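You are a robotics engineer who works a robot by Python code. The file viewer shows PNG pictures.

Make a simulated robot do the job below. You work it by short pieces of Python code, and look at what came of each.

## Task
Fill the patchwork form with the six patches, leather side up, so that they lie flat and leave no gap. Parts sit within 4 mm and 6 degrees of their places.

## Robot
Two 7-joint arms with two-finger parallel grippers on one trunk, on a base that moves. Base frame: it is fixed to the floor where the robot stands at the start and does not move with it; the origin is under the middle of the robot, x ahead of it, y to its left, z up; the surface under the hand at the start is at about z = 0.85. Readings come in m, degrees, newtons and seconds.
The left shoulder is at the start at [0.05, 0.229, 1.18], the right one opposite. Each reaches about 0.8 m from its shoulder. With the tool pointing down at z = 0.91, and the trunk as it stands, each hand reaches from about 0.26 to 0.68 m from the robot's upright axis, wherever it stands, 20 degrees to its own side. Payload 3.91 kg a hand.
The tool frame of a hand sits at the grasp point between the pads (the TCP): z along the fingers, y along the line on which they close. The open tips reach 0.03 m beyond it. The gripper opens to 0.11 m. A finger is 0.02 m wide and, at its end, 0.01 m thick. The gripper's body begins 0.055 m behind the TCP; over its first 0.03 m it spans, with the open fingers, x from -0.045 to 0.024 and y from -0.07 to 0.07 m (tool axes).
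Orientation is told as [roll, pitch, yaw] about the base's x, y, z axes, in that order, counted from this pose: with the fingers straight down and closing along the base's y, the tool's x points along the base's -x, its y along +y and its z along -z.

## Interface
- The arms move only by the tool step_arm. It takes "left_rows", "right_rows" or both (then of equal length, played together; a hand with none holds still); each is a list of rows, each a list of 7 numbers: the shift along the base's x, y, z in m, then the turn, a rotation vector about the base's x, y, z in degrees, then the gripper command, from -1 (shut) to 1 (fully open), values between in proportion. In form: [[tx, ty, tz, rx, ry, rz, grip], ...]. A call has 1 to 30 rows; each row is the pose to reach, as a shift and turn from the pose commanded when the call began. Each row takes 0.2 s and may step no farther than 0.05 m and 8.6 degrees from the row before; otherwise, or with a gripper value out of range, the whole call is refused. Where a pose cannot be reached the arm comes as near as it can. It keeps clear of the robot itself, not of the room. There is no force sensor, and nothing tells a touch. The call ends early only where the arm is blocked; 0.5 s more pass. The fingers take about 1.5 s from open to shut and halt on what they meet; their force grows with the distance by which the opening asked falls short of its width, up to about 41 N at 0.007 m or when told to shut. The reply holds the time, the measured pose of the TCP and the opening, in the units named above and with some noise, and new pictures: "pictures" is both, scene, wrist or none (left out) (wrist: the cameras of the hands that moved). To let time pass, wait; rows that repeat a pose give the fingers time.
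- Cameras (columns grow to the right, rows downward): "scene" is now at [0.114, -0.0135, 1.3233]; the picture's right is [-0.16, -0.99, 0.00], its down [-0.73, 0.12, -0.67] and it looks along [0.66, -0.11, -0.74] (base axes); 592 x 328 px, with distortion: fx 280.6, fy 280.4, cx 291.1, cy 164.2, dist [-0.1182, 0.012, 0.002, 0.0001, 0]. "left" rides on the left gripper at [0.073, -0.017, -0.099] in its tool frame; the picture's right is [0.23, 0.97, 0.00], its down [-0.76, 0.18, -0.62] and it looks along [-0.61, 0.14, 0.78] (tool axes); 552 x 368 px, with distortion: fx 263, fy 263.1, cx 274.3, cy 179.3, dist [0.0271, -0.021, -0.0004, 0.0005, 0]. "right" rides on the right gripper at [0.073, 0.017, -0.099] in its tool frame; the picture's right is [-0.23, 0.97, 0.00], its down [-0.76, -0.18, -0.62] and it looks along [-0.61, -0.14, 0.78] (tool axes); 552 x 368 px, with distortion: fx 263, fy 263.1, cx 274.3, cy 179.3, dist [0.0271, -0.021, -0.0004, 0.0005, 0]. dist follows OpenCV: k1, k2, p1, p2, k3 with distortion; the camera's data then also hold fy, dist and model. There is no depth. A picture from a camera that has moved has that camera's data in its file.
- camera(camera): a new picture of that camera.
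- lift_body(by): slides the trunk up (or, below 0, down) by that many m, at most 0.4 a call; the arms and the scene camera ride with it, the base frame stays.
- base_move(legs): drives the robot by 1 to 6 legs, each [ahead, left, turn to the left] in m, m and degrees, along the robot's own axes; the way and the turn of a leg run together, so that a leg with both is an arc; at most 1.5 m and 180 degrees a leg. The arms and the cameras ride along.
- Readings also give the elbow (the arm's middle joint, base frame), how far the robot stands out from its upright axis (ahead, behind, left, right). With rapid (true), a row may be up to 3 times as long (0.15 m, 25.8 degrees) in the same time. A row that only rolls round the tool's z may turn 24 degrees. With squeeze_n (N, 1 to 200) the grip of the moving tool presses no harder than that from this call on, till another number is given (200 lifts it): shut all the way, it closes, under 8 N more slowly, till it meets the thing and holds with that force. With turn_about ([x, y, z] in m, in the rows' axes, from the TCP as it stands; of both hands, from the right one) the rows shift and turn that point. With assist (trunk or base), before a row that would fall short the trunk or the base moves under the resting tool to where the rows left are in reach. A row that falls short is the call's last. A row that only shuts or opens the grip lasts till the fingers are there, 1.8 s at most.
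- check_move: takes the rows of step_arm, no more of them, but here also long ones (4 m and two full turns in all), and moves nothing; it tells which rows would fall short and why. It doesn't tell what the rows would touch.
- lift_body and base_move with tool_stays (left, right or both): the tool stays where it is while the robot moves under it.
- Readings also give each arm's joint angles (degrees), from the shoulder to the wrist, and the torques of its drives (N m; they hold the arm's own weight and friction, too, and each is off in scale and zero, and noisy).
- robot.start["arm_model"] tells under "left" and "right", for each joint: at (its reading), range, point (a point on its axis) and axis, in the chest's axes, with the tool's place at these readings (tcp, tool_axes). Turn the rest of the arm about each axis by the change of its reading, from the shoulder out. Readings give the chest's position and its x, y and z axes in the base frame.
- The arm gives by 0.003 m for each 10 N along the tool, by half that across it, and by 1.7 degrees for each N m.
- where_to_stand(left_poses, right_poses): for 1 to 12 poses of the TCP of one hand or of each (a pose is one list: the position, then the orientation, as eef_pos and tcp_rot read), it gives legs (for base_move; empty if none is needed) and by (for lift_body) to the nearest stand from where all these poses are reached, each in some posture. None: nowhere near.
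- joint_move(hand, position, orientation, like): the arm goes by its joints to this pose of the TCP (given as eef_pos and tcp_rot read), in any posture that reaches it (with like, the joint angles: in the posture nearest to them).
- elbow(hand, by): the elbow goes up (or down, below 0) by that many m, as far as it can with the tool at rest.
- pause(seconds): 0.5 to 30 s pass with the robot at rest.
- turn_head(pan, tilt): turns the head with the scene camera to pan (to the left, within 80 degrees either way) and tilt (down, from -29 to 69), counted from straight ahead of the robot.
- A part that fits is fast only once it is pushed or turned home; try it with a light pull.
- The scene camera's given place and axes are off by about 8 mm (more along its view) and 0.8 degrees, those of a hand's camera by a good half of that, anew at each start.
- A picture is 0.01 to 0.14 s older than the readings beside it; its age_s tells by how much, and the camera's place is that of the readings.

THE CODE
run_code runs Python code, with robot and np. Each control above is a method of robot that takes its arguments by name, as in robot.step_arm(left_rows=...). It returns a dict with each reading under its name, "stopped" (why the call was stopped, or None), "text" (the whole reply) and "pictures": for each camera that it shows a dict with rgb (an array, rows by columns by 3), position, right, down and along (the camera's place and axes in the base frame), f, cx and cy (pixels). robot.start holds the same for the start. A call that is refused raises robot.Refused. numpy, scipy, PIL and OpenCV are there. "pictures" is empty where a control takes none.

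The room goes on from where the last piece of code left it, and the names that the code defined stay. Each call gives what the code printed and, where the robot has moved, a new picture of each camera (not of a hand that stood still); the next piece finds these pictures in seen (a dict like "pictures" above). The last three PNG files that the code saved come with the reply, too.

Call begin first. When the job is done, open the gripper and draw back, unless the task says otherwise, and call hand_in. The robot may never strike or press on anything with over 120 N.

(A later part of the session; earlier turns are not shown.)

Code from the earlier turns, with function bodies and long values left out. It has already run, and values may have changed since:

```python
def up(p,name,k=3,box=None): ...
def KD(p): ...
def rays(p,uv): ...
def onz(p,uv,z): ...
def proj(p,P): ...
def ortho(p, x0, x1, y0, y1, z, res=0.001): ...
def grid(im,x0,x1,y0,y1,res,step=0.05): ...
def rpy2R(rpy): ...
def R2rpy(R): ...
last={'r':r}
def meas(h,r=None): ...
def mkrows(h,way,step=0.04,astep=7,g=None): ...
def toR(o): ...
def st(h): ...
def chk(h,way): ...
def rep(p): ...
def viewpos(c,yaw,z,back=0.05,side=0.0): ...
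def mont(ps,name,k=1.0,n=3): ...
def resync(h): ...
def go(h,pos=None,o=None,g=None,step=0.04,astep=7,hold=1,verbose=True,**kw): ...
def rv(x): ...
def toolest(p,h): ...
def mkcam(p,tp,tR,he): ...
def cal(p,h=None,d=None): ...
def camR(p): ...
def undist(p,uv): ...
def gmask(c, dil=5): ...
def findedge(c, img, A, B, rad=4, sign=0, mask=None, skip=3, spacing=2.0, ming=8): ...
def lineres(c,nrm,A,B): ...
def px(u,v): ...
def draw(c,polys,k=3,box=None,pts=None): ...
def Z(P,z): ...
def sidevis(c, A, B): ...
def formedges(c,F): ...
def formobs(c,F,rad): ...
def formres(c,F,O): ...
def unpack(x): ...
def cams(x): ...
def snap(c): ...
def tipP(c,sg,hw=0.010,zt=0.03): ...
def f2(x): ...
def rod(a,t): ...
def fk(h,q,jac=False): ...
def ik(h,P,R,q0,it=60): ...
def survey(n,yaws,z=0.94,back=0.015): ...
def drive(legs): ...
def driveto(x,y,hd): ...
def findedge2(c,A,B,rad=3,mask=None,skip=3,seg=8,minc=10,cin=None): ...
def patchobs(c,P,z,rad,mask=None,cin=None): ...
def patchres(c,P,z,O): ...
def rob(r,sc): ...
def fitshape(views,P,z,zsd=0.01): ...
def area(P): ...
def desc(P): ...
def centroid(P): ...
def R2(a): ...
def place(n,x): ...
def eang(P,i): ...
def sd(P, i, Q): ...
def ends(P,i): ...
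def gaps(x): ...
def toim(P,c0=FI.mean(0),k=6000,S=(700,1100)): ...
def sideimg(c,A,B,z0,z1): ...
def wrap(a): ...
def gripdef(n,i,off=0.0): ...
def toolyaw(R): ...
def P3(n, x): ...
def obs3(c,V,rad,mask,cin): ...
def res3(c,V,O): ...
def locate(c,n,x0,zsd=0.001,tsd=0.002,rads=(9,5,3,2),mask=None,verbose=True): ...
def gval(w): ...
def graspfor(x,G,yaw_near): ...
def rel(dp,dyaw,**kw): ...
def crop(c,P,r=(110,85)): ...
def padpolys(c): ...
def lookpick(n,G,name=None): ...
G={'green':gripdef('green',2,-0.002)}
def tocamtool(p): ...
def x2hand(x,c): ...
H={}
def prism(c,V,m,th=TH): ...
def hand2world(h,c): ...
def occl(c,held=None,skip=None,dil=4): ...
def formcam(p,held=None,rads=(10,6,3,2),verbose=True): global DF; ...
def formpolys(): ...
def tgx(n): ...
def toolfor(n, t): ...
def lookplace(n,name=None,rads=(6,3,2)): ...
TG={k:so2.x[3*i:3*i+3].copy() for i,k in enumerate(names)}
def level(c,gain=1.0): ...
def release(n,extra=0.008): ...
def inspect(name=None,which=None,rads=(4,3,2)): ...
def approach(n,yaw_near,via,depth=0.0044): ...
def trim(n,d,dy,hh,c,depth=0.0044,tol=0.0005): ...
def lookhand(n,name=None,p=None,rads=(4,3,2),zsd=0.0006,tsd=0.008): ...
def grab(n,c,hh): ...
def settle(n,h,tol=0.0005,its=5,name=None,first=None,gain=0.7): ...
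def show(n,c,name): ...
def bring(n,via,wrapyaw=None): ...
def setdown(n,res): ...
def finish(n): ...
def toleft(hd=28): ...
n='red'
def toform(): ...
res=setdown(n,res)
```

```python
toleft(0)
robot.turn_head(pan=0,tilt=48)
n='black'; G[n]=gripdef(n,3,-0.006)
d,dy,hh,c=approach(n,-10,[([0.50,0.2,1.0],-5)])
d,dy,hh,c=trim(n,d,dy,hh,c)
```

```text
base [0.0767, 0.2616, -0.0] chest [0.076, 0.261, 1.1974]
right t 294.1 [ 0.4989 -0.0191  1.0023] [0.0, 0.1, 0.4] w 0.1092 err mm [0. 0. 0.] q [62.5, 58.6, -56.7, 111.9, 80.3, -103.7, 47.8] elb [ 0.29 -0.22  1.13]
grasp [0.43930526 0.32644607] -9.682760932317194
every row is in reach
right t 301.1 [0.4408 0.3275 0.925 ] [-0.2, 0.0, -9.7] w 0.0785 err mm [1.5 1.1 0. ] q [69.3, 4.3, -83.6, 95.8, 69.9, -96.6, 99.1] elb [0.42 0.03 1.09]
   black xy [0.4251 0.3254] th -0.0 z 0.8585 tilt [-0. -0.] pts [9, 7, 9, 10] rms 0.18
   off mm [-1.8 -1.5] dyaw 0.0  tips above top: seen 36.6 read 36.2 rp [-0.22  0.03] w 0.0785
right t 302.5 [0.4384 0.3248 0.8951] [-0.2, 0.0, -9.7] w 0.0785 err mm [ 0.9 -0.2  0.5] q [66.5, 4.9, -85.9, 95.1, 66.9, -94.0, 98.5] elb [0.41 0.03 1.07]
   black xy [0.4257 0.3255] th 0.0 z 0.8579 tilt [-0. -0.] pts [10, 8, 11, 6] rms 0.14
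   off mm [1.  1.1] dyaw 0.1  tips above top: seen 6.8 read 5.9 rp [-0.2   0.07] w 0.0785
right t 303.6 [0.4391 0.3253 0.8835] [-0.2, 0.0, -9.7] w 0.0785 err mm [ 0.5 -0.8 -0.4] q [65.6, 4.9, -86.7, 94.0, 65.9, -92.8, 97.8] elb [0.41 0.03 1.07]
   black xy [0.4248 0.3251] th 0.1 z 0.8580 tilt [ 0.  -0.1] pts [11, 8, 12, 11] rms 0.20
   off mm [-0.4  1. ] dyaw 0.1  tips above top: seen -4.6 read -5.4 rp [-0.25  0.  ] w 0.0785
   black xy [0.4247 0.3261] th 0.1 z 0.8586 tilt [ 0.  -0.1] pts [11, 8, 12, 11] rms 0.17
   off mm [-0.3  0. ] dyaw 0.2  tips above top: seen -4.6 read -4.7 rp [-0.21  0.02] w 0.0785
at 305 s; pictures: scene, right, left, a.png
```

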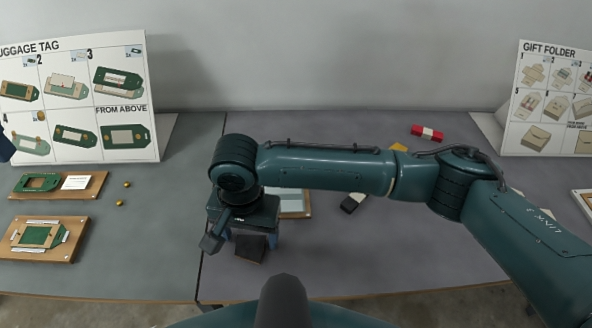

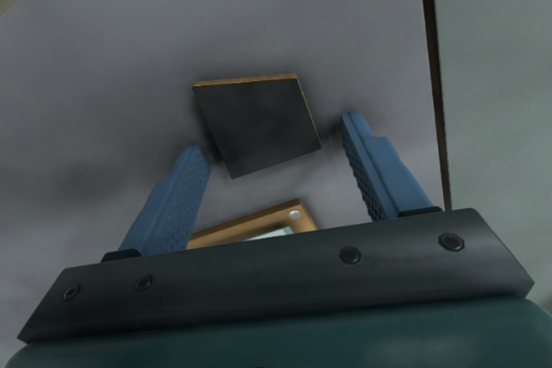

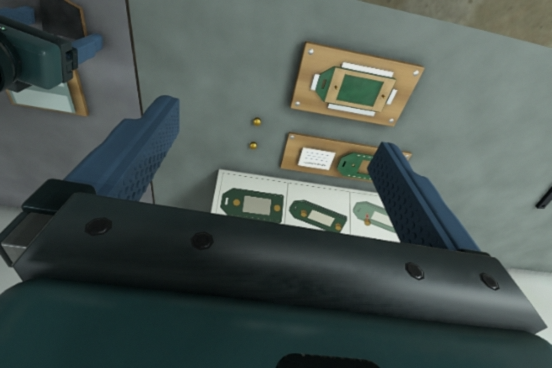

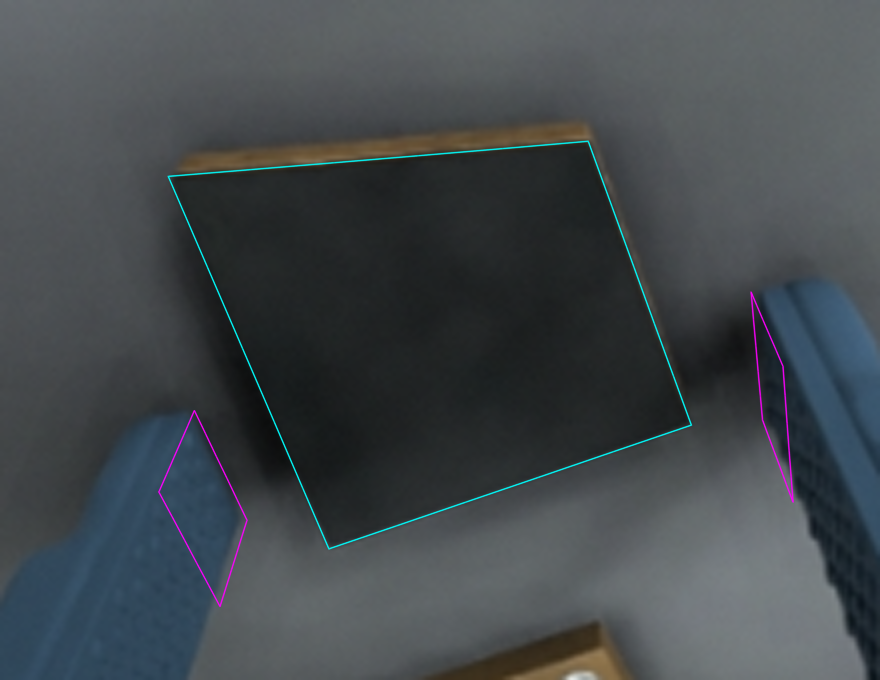

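```python
grab(n,c,hh)
```

```text
before close [-13.6  -3.3] 9.8 4.7
right t 307.9 [0.4377 0.327  0.8843] [-0.2, 0.0, -9.7] w 0.0555 err mm [-0.6  0.2  0. ] q [65.6, 4.7, -86.7, 93.8, 65.8, -92.8, 97.8] elb [0.41 0.03 1.07]
   in hand: xy mm [-13.6  -3. ] th 9.7 top over tips 4.5 tilt [ 0.  -0.2] w 0.0555
right t 309.8 [0.4389 0.327  0.9094] [-0.2, 0.0, -9.7] w 0.0555 err mm [0.6 0.2 0.1] q [68.1, 4.7, -85.3, 95.6, 68.5, -94.8, 99.0] elb [0.42 0.03 1.08]
   in hand: xy mm [-13.7  -3. ] th 9.7 top over tips 4.7 tilt [0. 0.] w 0.0555
at 310 s; pictures: scene, right, a.png
```

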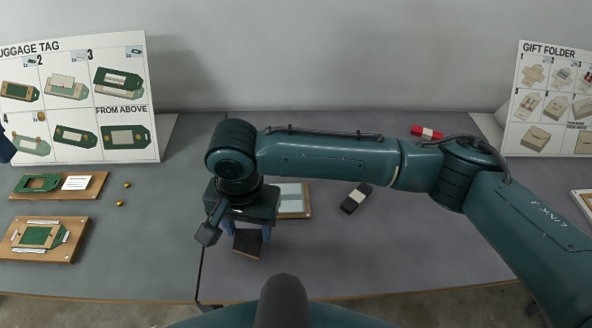

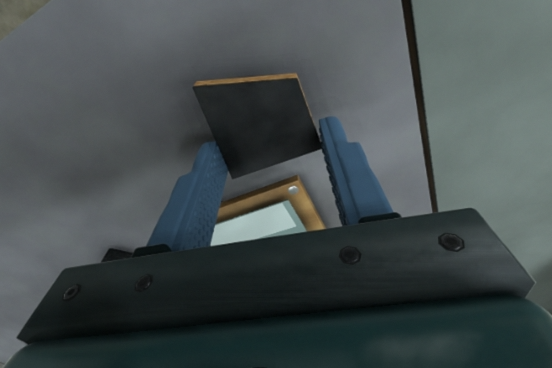

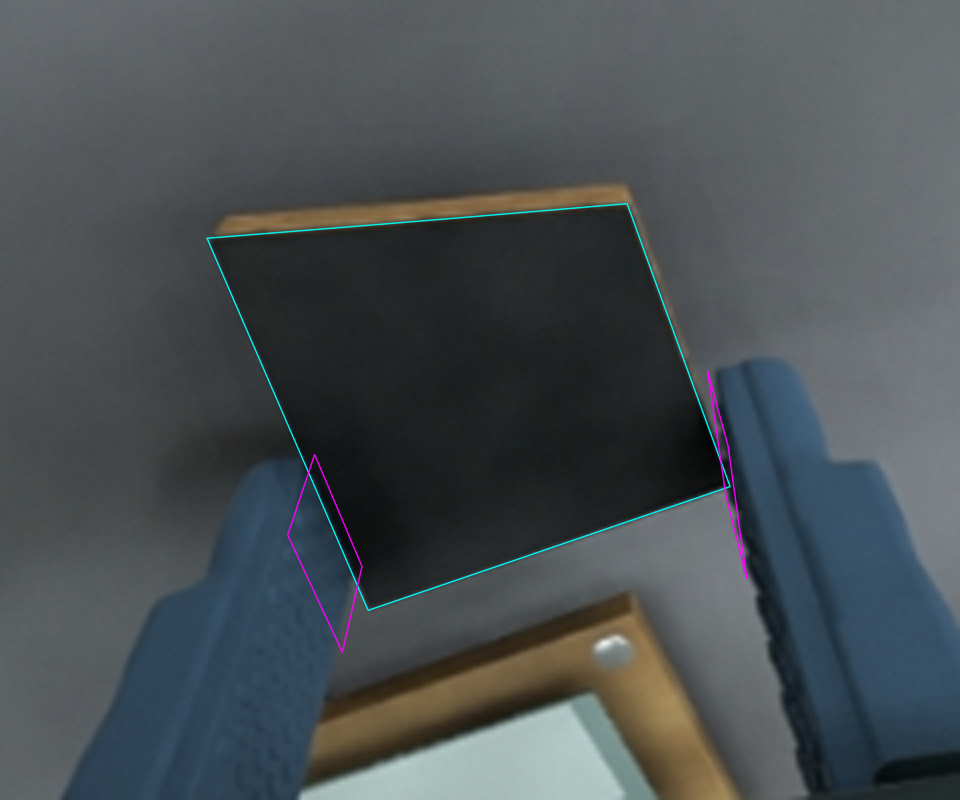

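```python
TG0={k:v.copy() for k,v in TG.items()}
TG['black'][:2]+=[-0.0004,0.0]
rel([0,0,0.08],0,step=0.02,verbose=False)
go('right',[0.48,0.0,1.0],-7,step=0.03,astep=6)
toform()
robot.turn_head(pan=-30,tilt=48)
res=bring(n,[([0.49,-0.45,0.99],-7)])
```

```text
right t 314.7 [0.4788 0.0019 1.001 ] [0.1, -0.2, -7.1] w 0.0555 err mm [-1.2  1.9  1. ] q [74.1, 61.6, -72.2, 117.4, 84.9, -96.5, 61.7] elb [ 0.29 -0.23  1.16]
base [0.0778, -0.0336, 0.3] chest [0.0809, -0.0379, 1.1968]
right t 317.8 [ 0.483  -0.2968  1.0015] [0.2, -0.2, -6.8] w 0.0555 err mm [0. 0. 0.] q [74.1, 61.6, -72.2, 117.4, 84.9, -96.5, 61.7] elb [ 0.29 -0.53  1.16]
[ 0.5195527  -0.52438983] -7.164862740803841
every row is in reach
right t 323.3 [ 0.5188 -0.5237  0.928 ] [-0.3, 0.1, -7.3] w 0.0555 err mm [-0.8  0.7 -2.4] q [64.9, 75.6, -73.5, 86.9, 84.2, -81.9, 18.6] elb [ 0.22 -0.56  1.16]
   form fit: d mm [0.4 0.2 0.1] deg [-0.19  0.02 -0.1 ] pts [0, 0, 0, 0, 2, 25, 33, 16, 0, 33, 1, 48, 4, 42] med 0.13 rms 0.17
   off mm [ 0.65 -0.93] dyaw 0.27 corner err max 1.40 | bottom over floor 33.2 tips over floor 37.4 rp [-0.45  0.06]
   form fit: d mm [0.4 0.4 0.3] deg [-0.11 -0.04 -0.2 ] pts [0, 0, 0, 0, 3, 13, 27, 18, 0, 33, 0, 44, 29, 50] med 0.15 rms 0.21
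   off mm [-1.57  0.86] dyaw 0.34 corner err max 1.95 | bottom over floor 12.3 tips over floor 16.6 rp [-0.27  0.03]
   form fit: d mm [ 0.8 -0.1 -0.1] deg [-0.08 -0.06 -0.15] pts [0, 0, 0, 0, 0, 14, 27, 19, 0, 32, 0, 44, 29, 50] med 0.14 rms 0.21
   off mm [-0.73  0.37] dyaw -0.17 corner err max 0.94 | bottom over floor 13.3 tips over floor 17.6 rp [-0.27  0.04]
   form fit: d mm [ 0.1 -0.5 -0.9] deg [-0.04 -0.02 -0.16] pts [0, 0, 0, 0, 0, 14, 26, 19, 5, 32, 0, 44, 29, 48] med 0.14 rms 0.21
   off mm [-0.32 -0.97] dyaw -0.15 corner err max 1.10 | bottom over floor 11.1 tips over floor 15.4 rp [-0.28  0.  ]
   form fit: d mm [0.8 0.1 0.4] deg [-0.06 -0.04 -0.16] pts [0, 0, 0, 0, 0, 15, 26, 19, 15, 32, 0, 44, 29, 49] med 0.14 rms 0.20
   off mm [ 0.06 -0.15] dyaw -0.16 corner err max 0.23 | bottom over floor 11.2 tips over floor 15.5 rp [-0.26  0.03]
   form fit: d mm [ 0.7 -0.3 -0.5] deg [-0.06 -0.03 -0.05] pts [0, 0, 0, 0, 0, 17, 27, 18, 3, 31, 0, 44, 29, 50] med 0.15 rms 0.21
   off mm [ 0.17 -0.08] dyaw 0.36 corner err max 0.50 | bottom over floor 12.2 tips over floor 16.5 rp [-0.25  0.01]
at 329 s; pictures: scene, right, left, a.png
```

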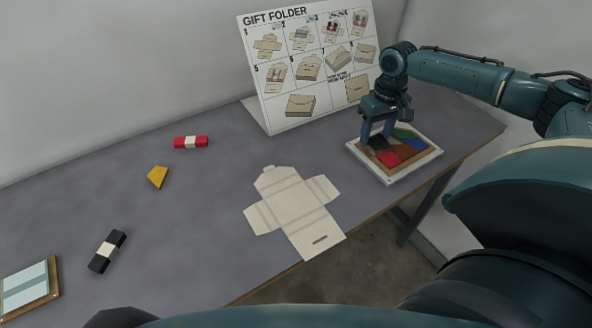

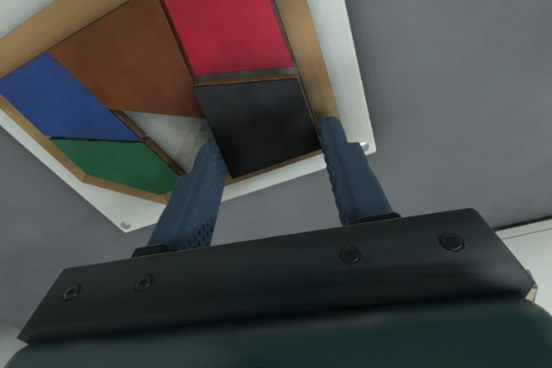

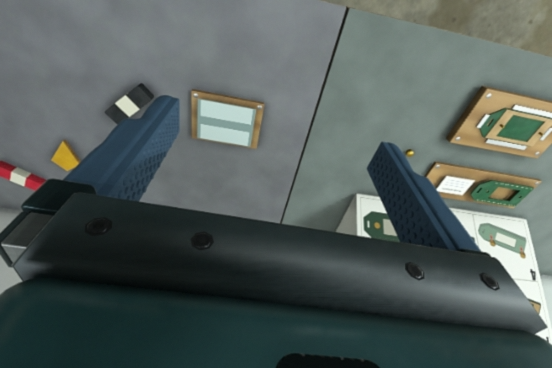

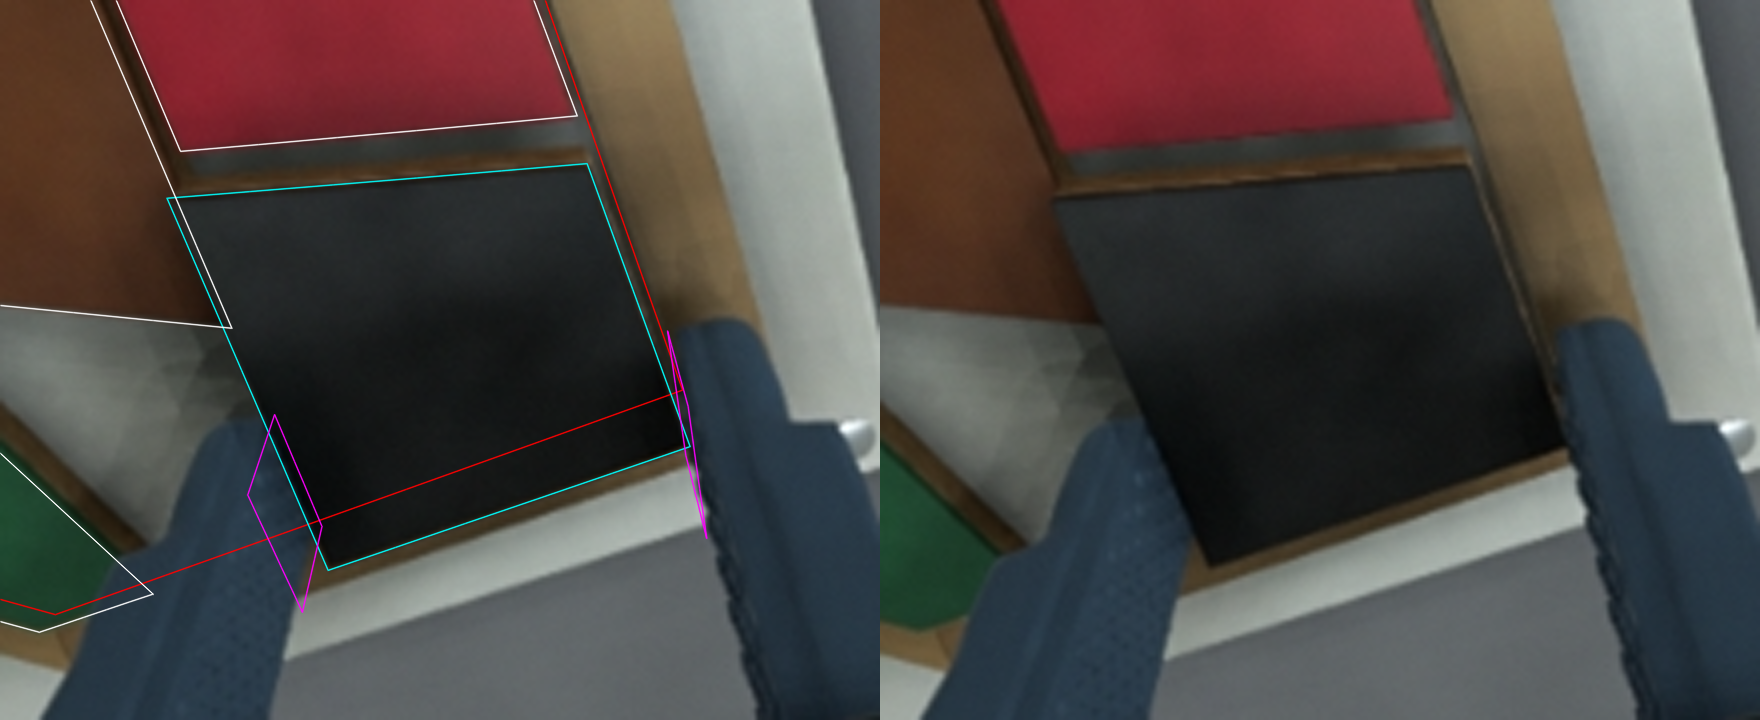

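```python
res=setdown(n,res)
```

```text
form fit: d mm [ 0.2  0.3 -0.4] deg [-0.06 -0.03 -0.13] pts [0, 0, 0, 0, 0, 12, 24, 19, 22, 34, 0, 43, 30, 53] med 0.13 rms 0.21
   off mm [-0.42  0.46] dyaw -0.15 corner err max 0.74 | bottom over floor 5.5 tips over floor 9.8 rp [-0.23 -0.06]
   form fit: d mm [ 0.2  0.3 -0.4] deg [-0.06 -0.04 -0.14] pts [0, 0, 0, 0, 0, 12, 24, 19, 23, 34, 0, 43, 30, 53] med 0.13 rms 0.21
   off mm [-0.37  0.53] dyaw -0.14 corner err max 0.75 | bottom over floor 5.6 tips over floor 9.9 rp [-0.22 -0.07]
   form fit: d mm [ 0.5 -0.6 -1. ] deg [-0.05 -0.02 -0.12] pts [0, 0, 0, 0, 0, 12, 24, 19, 23, 31, 0, 42, 30, 52] med 0.13 rms 0.21
   off mm [ 0.52 -0.01] dyaw -0.15 corner err max 0.60 | bottom over floor 4.5 tips over floor 8.8 rp [-0.22 -0.1 ]
   form fit: d mm [-0.7  0.6  0.6] deg [-0.06 -0.06 -0.08] pts [0, 0, 0, 0, 0, 12, 25, 19, 23, 35, 0, 43, 29, 53] med 0.15 rms 0.21
   off mm [-0.33  0.6 ] dyaw 0.36 corner err max 0.81 | bottom over floor 5.4 tips over floor 9.7 rp [-0.22 -0.04]
   form fit: d mm [ 0.7 -0.3 -0.1] deg [-0.1  -0.05 -0.19] pts [0, 0, 0, 0, 0, 12, 24, 19, 22, 32, 0, 42, 29, 50] med 0.14 rms 0.21
   off mm [ 0.1  -0.69] dyaw -0.14 corner err max 0.74 | bottom over floor 5.4 tips over floor 9.7 rp [-0.2  -0.04]
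   in hand: xy mm [-12.9  -3. ] th 9.5 top over tips 4.1 tilt [-0.3  1.3] w 0.0555
right t 334.6 [ 0.5185 -0.5245  0.8964] [-0.1, 0.0, -6.8] w 0.0555 err mm [ 0.3  0.1 -0.3] q [61.4, 74.3, -74.4, 84.8, 83.4, -77.5, 17.5] elb [ 0.23 -0.56  1.16]
   form fit: d mm [-0.2 -0.2  0.4] deg [-0.07 -0.05 -0.16] pts [0, 0, 0, 0, 0, 11, 24, 19, 23, 33, 0, 42, 30, 53] med 0.14 rms 0.21
   off mm [0.66 0.39] dyaw -0.17 corner err max 0.88 | bottom over floor 1.6 tips over floor 6.0 rp [-0.18 -0.09]
   in hand: xy mm [-12.8  -2.9] th 9.6 top over tips 3.7 tilt [-0.1  1. ] w 0.0555
at 335 s; pictures: scene, right, a.png
```

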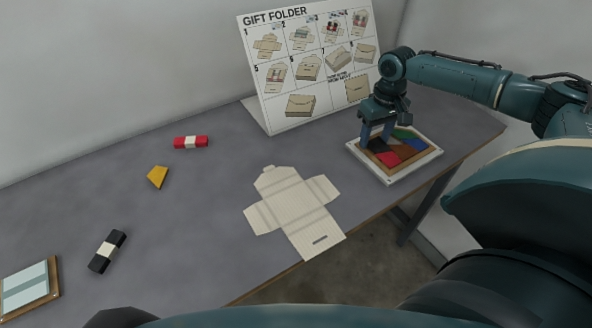

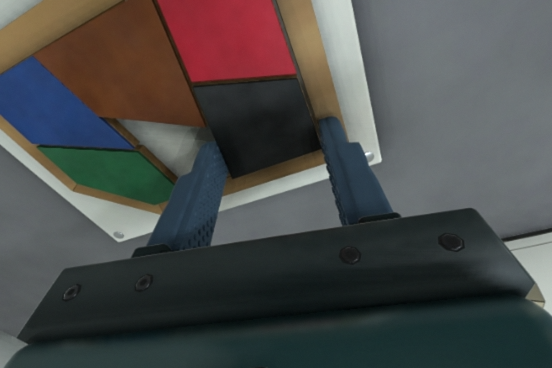

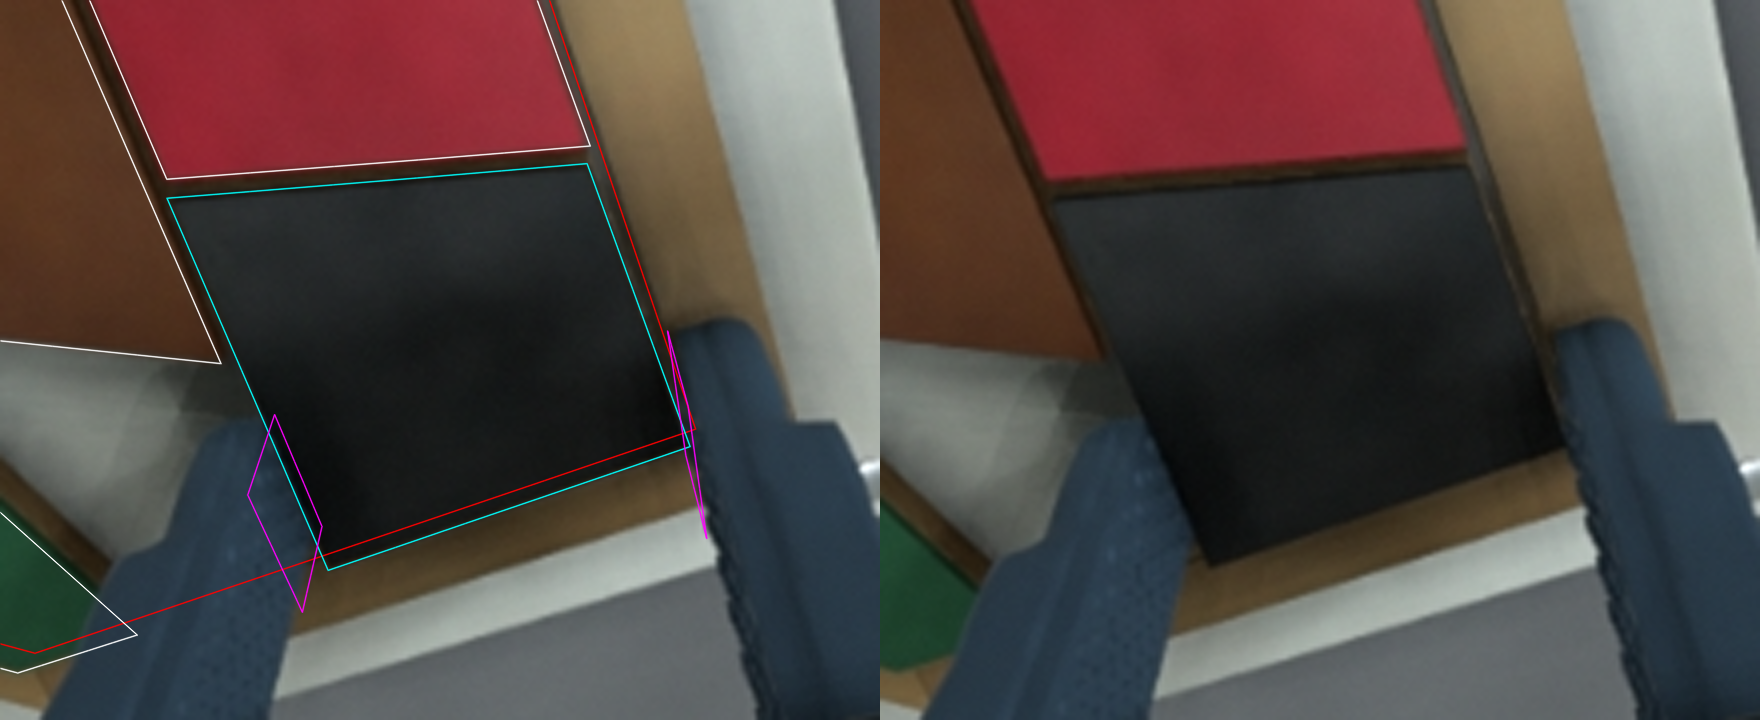

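```python
rel([0.0004,0.0004,-0.0009],0,hold=3,verbose=False); res=lookplace(n)
c=finish(n)
```

```text
form fit: d mm [ 0.3 -0.8  0.7] deg [-0.02 -0.08 -0.17] pts [0, 0, 0, 0, 0, 10, 23, 20, 23, 32, 0, 41, 30, 52] med 0.15 rms 0.21
   off mm [ 0.18 -0.39] dyaw -0.13 corner err max 0.50 | bottom over floor 0.5 tips over floor 4.8 rp [-0.22 -0.07]
right t 336.9 [ 0.5183 -0.5226  0.8958] [-0.2, 0.0, -6.8] w 0.0637 err mm [-0.3  1.6  0. ] q [61.4, 74.1, -74.4, 84.8, 83.3, -77.4, 17.6] elb [ 0.23 -0.56  1.16]
right t 338.6 [ 0.5193 -0.524   0.9264] [-0.2, 0.0, -6.8] w 0.0637 err mm [0.7 0.2 0.6] q [63.8, 75.3, -72.5, 86.6, 83.8, -81.7, 18.1] elb [ 0.23 -0.56  1.16]
right t 340.3 [ 0.4548 -0.585   0.9504] [0.0, -0.3, 19.9] w 0.1099 err mm [-0.3  2.   0.4] q [61.4, 89.0, -71.5, 90.5, 89.4, -79.8, -17.9] elb [ 0.16 -0.57  1.19]
   form fit: d mm [ 0.3 -0.6 -0.3] deg [-0.01  0.07 -0.03] pts [0, 0, 0, 7, 0, 65, 23, 10, 34, 18, 0, 29, 48, 23] med 0.08 rms 0.12
   green xy [ 0.5053 -0.6192] th -119.8 z 0.8704 tilt [ 0. -0.] pts [8, 3, 6, 2, 3] rms 0.39
      vs target mm [ 0.1 -0.2] deg 0.1 top over floor 9.4
   blue xy [ 0.4605 -0.6241] th -141.4 z 0.8707 tilt [-0. -0.] pts [5, 8, 8, 7] rms 0.20
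      vs target mm [-0.6 -0.2] deg -0.1 top over floor 9.6
   brown xy [ 0.4585 -0.5736] th -146.1 z 0.8709 tilt [0.  0.1] pts [5, 7, 9, 11] rms 0.16
      vs target mm [-0.4 -1.2] deg -0.1 top over floor 9.9
   red xy [ 0.4564 -0.5212] th -75.2 z 0.8704 tilt [ 0. -0.] pts [5, 6, 1, 6] rms 0.06
      vs target mm [-1.  -0.4] deg 0.2 top over floor 9.4
   black xy [ 0.5065 -0.5249] th 2.8 z 0.8694 tilt [-0.   0.1] pts [7, 4, 6, 6] rms 0.06
      vs target mm [0.9 0.7] deg 0.3 top over floor 8.4
at 340 s; pictures: scene, right, a.png, b.png
```

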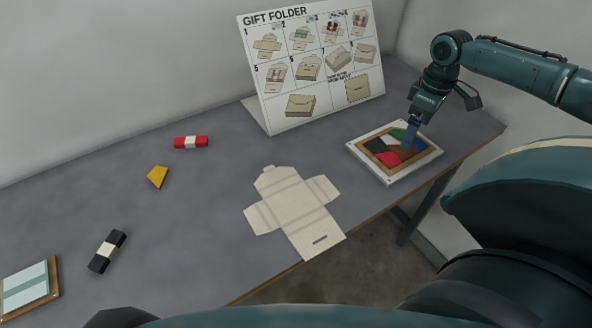

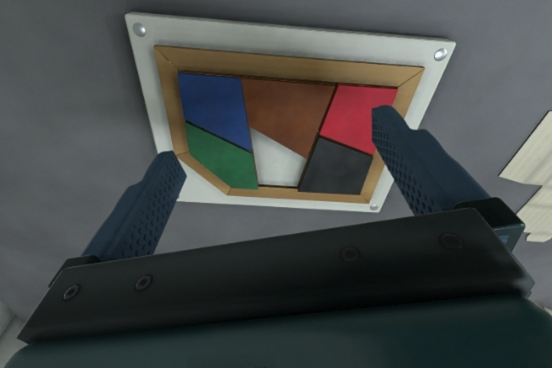

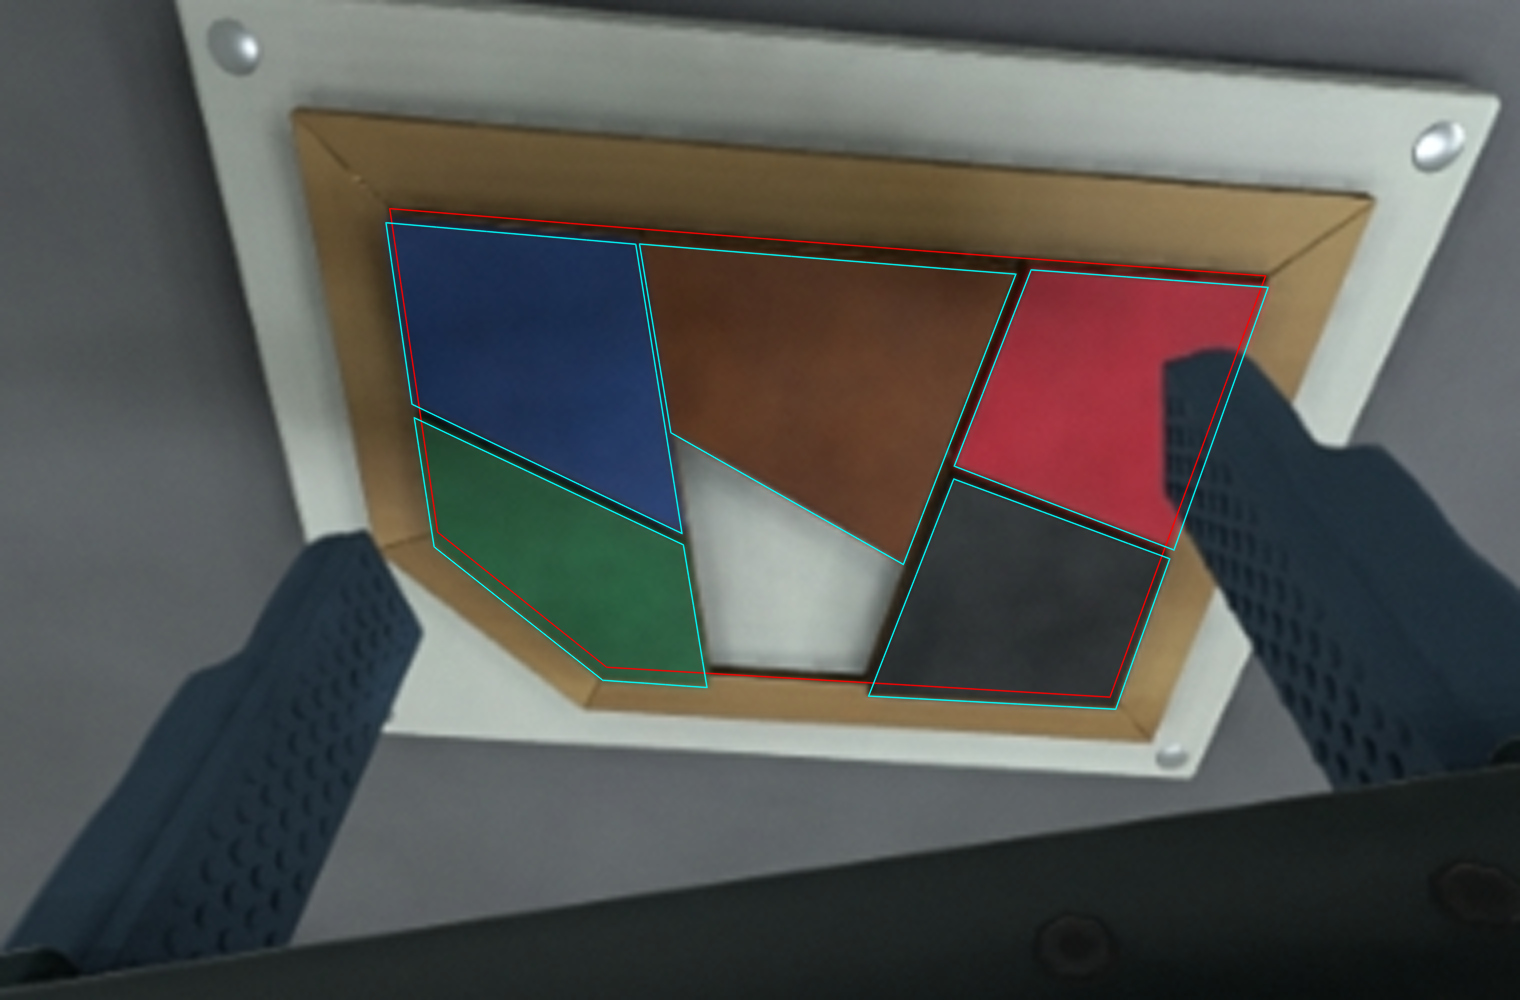

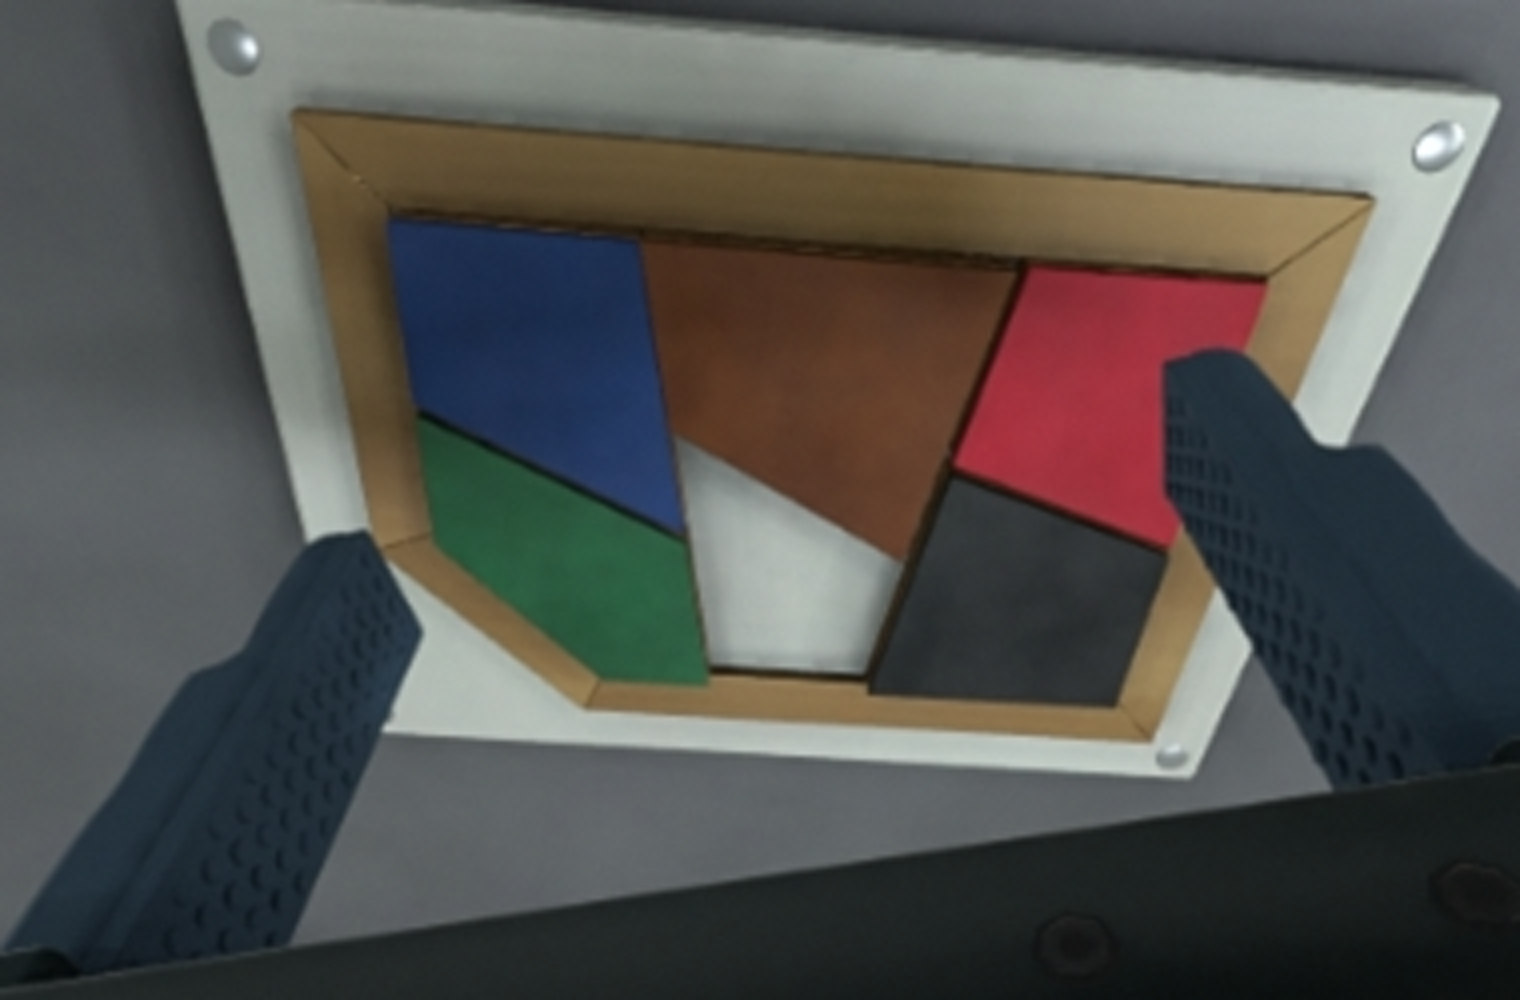

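```python
b=last['r']['robot x, y, heading']
go('right',[0.46,-0.52,1.0],20,verbose=False); go('right',[b[0]+0.42,b[1]-0.28,1.0],20,verbose=False)
driveto(0.08,0.2,0)
robot.turn_head(pan=-10,tilt=45)
n='yellow'; G[n]=gripdef(n,1,0.0)
d,dy,hh,c=approach(n,20,[([0.60,-0.04,1.0],20)],depth=0.003)
d,dy,hh,c=trim(n,d,dy,hh,c,depth=0.003,tol=0.0004)
```

```text
base [0.0821, 0.1893, -0.5] chest [0.0828, 0.1893, 1.1999]
right t 345.8 [ 0.4992 -0.0887  1.0012] [0.0, -0.1, 19.4] w 0.1099 err mm [0. 0. 0.] q [72.3, 61.5, -70.2, 113.4, 83.8, -97.0, 30.6] elb [ 0.29 -0.3   1.16]
grasp [ 0.68505328 -0.02809031] 19.898230067137348
every row is in reach
right t 352.2 [ 0.6841 -0.0261  0.9254] [0.2, 0.1, 20.0] w 0.07 err mm [-1.   2.   0.4] q [74.1, 25.3, -74.7, 55.8, 73.7, -88.8, 8.8] elb [ 0.41 -0.15  1.13]
   yellow xy [ 0.6835 -0.0236] th -0.1 z 0.8584 tilt [-0. -0.] pts [5, 9, 11, 4] rms 0.04
   off mm [ 0.5 -1.7] dyaw -0.1  tips above top: seen 37.1 read 36.7 rp [0.18 0.1 ] w 0.07
right t 353.7 [ 0.6851 -0.0293  0.8949] [0.2, 0.1, 20.0] w 0.07 err mm [-0.5  0.5  0.8] q [71.4, 24.1, -74.9, 52.7, 72.4, -85.5, 7.1] elb [ 0.41 -0.15  1.11]
   yellow xy [ 0.6832 -0.0238] th -0.0 z 0.8590 tilt [-0. -0.] pts [6, 10, 12, 5] rms 0.06
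   off mm [-0.2  0.7] dyaw -0.1  tips above top: seen 5.6 read 5.8 rp [0.19 0.04] w 0.07
right t 354.8 [ 0.6853 -0.0287  0.8843] [0.2, 0.1, 20.0] w 0.07 err mm [-0.1  0.4 -1.1] q [70.7, 23.5, -75.0, 51.6, 72.0, -84.5, 6.7] elb [ 0.41 -0.14  1.11]
   yellow xy [ 0.6833 -0.024 ] th -0.1 z 0.8576 tilt [ 0. -0.] pts [6, 11, 13, 5] rms 0.06
   off mm [-0.4  0.1] dyaw -0.1  tips above top: seen -3.4 read -4.7 rp [0.21 0.13] w 0.07
   yellow xy [ 0.6829 -0.0231] th -0.1 z 0.8585 tilt [ 0. -0.] pts [6, 11, 13, 5] rms 0.06
   off mm [-0.3 -0. ] dyaw -0.1  tips above top: seen -2.4 read -2.7 rp [0.2  0.08] w 0.07
   yellow xy [ 0.683  -0.0238] th -0.1 z 0.8586 tilt [ 0. -0.] pts [6, 11, 13, 5] rms 0.06
   off mm [-0.3  0.1] dyaw -0.1  tips above top: seen -3.4 read -3.6 rp [0.16 0.14] w 0.07
   yellow xy [ 0.683  -0.0239] th -0.1 z 0.8586 tilt [ 0. -0.] pts [6, 11, 13, 5] rms 0.06
   off mm [-0.3 -0. ] dyaw -0.2  tips above top: seen -3.4 read -3.6 rp [0.16 0.14] w 0.07
   yellow xy [ 0.683  -0.0239] th -0.1 z 0.8586 tilt [ 0. -0.] pts [6, 11, 13, 5] rms 0.05
   off mm [-0.3  0. ] dyaw -0.1  tips above top: seen -3.4 read -3.6 rp [0.16 0.14] w 0.07
   yellow xy [ 0.6835 -0.023 ] th -0.0 z 0.8583 tilt [ 0. -0.] pts [6, 11, 13, 5] rms 0.06
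   off mm [-0.2 -0. ] dyaw -0.1  tips above top: seen -2.0 read -2.5 rp [0.27 0.1 ] w 0.07
at 359 s; pictures: scene, right, left, a.png
```

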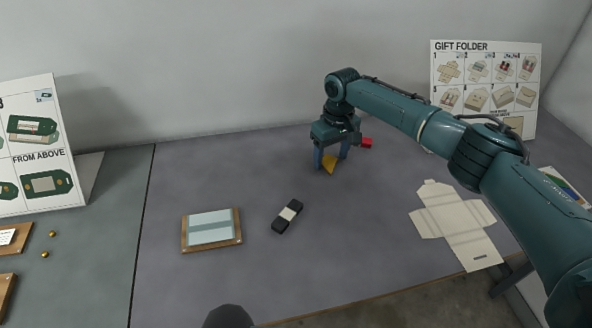

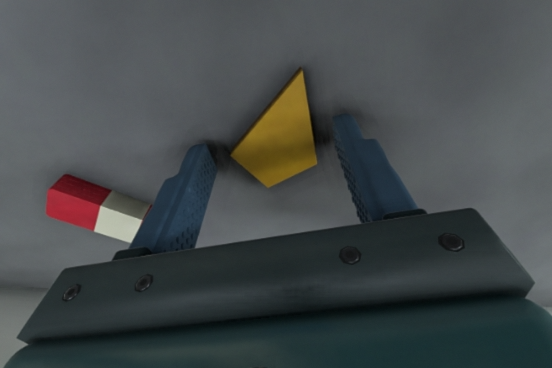

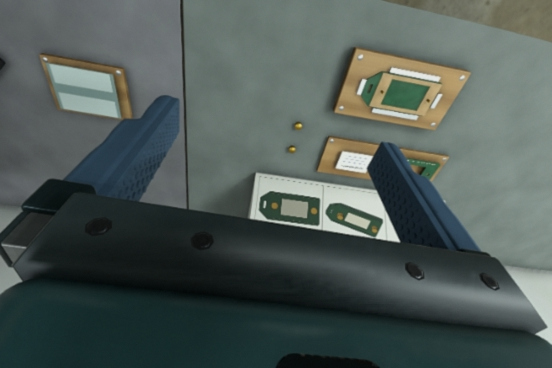

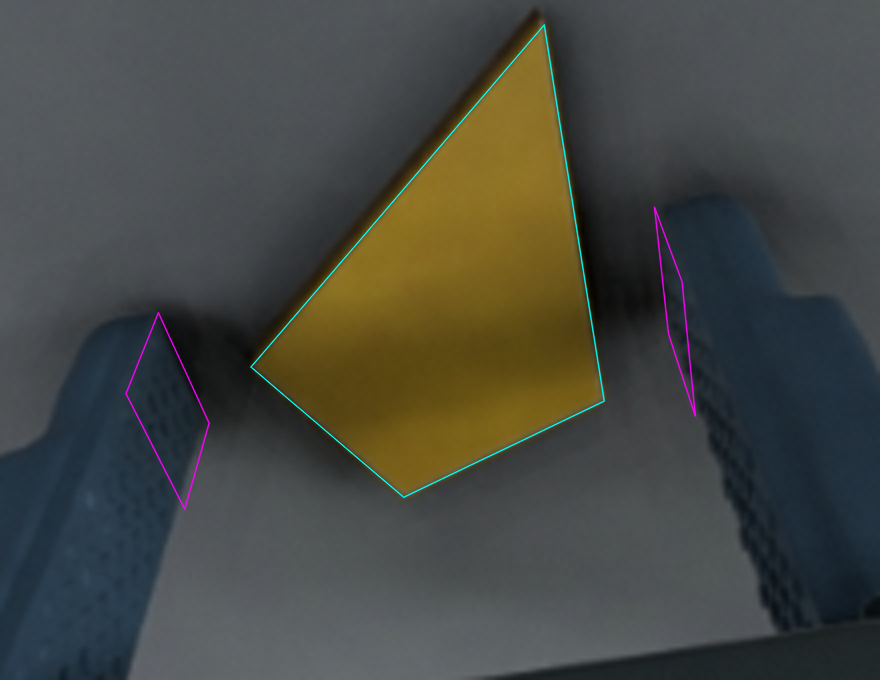

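```python
for it in range(3):
    rel([0,0,-0.0004],0,hold=3,verbose=False); d,dy,hh,c=lookpick(n,G[n])
    if hh<-0.0028: break
grab(n,c,hh)
```

```text
yellow xy [ 0.6835 -0.023 ] th -0.0 z 0.8583 tilt [ 0. -0.] pts [6, 11, 13, 5] rms 0.05
   off mm [-0.2  0. ] dyaw -0.1  tips above top: seen -2.0 read -2.6 rp [0.27 0.1 ] w 0.07
   yellow xy [ 0.6834 -0.023 ] th -0.0 z 0.8583 tilt [ 0. -0.] pts [6, 11, 13, 5] rms 0.05
   off mm [-0.2 -0. ] dyaw -0.1  tips above top: seen -2.1 read -2.6 rp [0.27 0.1 ] w 0.07
   yellow xy [ 0.6844 -0.0233] th -0.1 z 0.8585 tilt [ 0. -0.] pts [6, 11, 13, 5] rms 0.05
   off mm [-0.2 -0. ] dyaw -0.1  tips above top: seen -3.1 read -3.4 rp [0.23 0.13] w 0.07
   before close [-0.1  4.8] -20.0 3.3
right t 365.0 [ 0.6867 -0.0282  0.8855] [0.2, 0.1, 20.0] w 0.0475 err mm [ 2.5  0.8 -0.1] q [70.7, 23.5, -74.9, 51.7, 72.0, -84.6, 6.8] elb [ 0.41 -0.14  1.11]
   in hand: xy mm [-0.2  4.8] th -19.9 top over tips 3.3 tilt [-0.1  0. ] w 0.0475
right t 366.7 [ 0.6819 -0.0278  0.911 ] [0.2, 0.1, 20.0] w 0.0475 err mm [-2.3  1.2  0.4] q [72.4, 25.0, -73.9, 55.1, 72.4, -87.7, 8.3] elb [ 0.41 -0.15  1.12]
   in hand: xy mm [-0.2  4.8] th -19.9 top over tips 3.1 tilt [-0.1  0.1] w 0.0475
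at 367 s; pictures: scene, right, a.png
```

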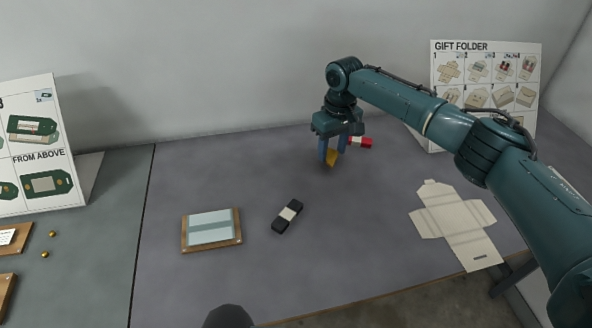

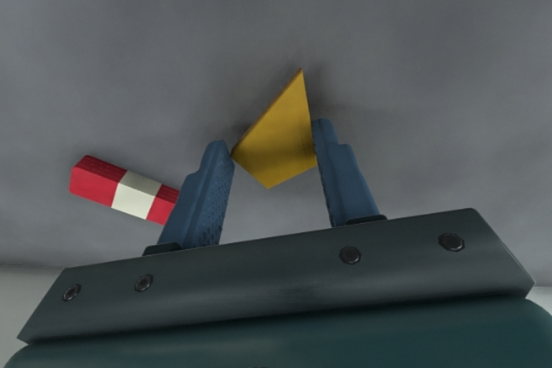

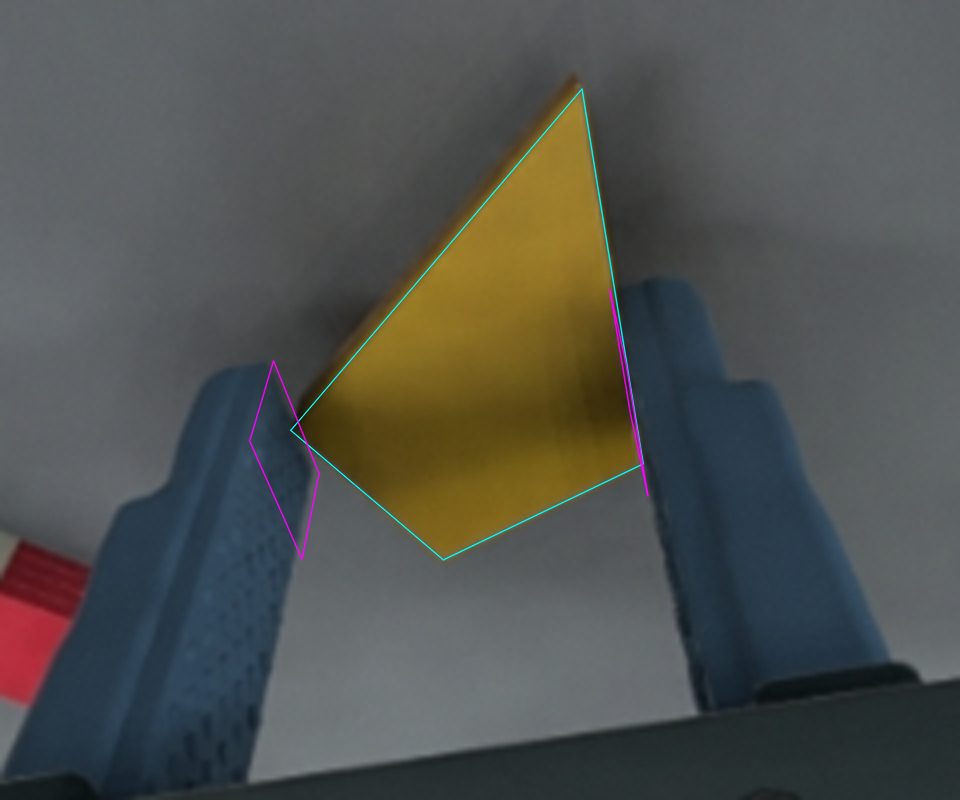

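```python
TG['yellow'][:2]=TG0['yellow'][:2]+[-0.0008,0.0001]
rel([-0.02,0,0.05],0,step=0.012,verbose=False)
go('right',[0.50,-0.06,0.97],50,step=0.02,astep=4,hold=5)
x=lookhand(n); assert abs(x[3]-H[n][3])<0.0012
toform()
robot.turn_head(pan=-30,tilt=48)
res=bring(n,[([0.49,-0.45,0.98],60)])
lookhand(n)
```

```text
right t 371.1 [ 0.4982 -0.06    0.9694] [0.1, 0.1, 49.8] w 0.0475 err mm [-1.8  0.  -0.6] q [69.8, 57.5, -73.2, 113.5, 80.2, -93.9, 4.3] elb [ 0.31 -0.29  1.14]
   in hand: xy mm [-0.1  4.7] th -20.2 top over tips 2.8 tilt [-0.2  0.2] w 0.0475
base [0.0841, -0.0435, -0.4] chest [0.0827, -0.0435, 1.1998]
right t 373.6 [ 0.4956 -0.2961  0.9703] [0.3, -0.1, 49.2] w 0.0475 err mm [0. 0. 0.] q [69.9, 57.5, -73.2, 113.5, 80.2, -93.9, 4.3] elb [ 0.3  -0.53  1.14]
[ 0.51006263 -0.57708562] 63.93776083563628
every row is in reach
right t 379.6 [ 0.5094 -0.5761  0.9321] [-0.1, 0.1, 64.2] w 0.0475 err mm [-0.7  1.   0.1] q [65.0, 76.5, -73.2, 80.5, 85.4, -81.7, -61.1] elb [ 0.21 -0.57  1.17]
   form fit: d mm [ 0.5  0.4 -0.6] deg [-0.02  0.13  0.01] pts [0, 0, 0, 1, 0, 46, 0, 25, 19, 22, 48, 17, 49, 29] med 0.10 rms 0.17
   off mm [ 0.17 -1.94] dyaw -0.20 corner err max 2.03 | bottom over floor 34.5 tips over floor 40.4 rp [0.   0.23]
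   form fit: d mm [ 0.4 -0.5 -0.1] deg [-0.1   0.04 -0.03] pts [0, 0, 0, 0, 0, 55, 0, 28, 28, 20, 0, 0, 49, 25] med 0.09 rms 0.19
   off mm [0.96 0.94] dyaw -0.19 corner err max 1.43 | bottom over floor 12.2 tips over floor 18.2 rp [-0.    0.27]
   form fit: d mm [ 0.9 -0.5  0.2] deg [-0.05  0.05 -0.02] pts [0, 0, 0, 0, 0, 54, 0, 29, 29, 21, 0, 0, 49, 27] med 0.09 rms 0.20
   off mm [-0.44  0.52] dyaw 0.32 corner err max 0.84 | bottom over floor 11.2 tips over floor 17.1 rp [0.01 0.3 ]
   form fit: d mm [ 0.9 -0.5  0.2] deg [-0.06  0.05 -0.03] pts [0, 0, 0, 0, 0, 54, 0, 28, 29, 21, 0, 0, 49, 27] med 0.10 rms 0.20
   off mm [-0.4   0.54] dyaw 0.32 corner err max 0.83 | bottom over floor 11.3 tips over floor 17.2 rp [0.01 0.31]
   form fit: d mm [ 0.3 -0.7  0.6] deg [-0.08  0.08 -0.01] pts [0, 0, 0, 0, 0, 54, 0, 29, 29, 20, 0, 0, 52, 25] med 0.09 rms 0.20
   off mm [ 0.03 -0.7 ] dyaw -0.17 corner err max 0.78 | bottom over floor 12.3 tips over floor 18.2 rp [-0.1   0.24]
   form fit: d mm [ 0.3 -0.7  0.6] deg [-0.07  0.09 -0.01] pts [0, 0, 0, 0, 0, 54, 0, 29, 29, 20, 0, 0, 52, 25] med 0.10 rms 0.20
   off mm [ 0.02 -0.76] dyaw -0.17 corner err max 0.84 | bottom over floor 12.2 tips over floor 18.1 rp [-0.08  0.24]
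   in hand: xy mm [-0.4  4.9] th -19.7 top over tips 3.4 tilt [ 0.  -0.2] w 0.0475
at 385 s; pictures: scene, right, left, a.png
```

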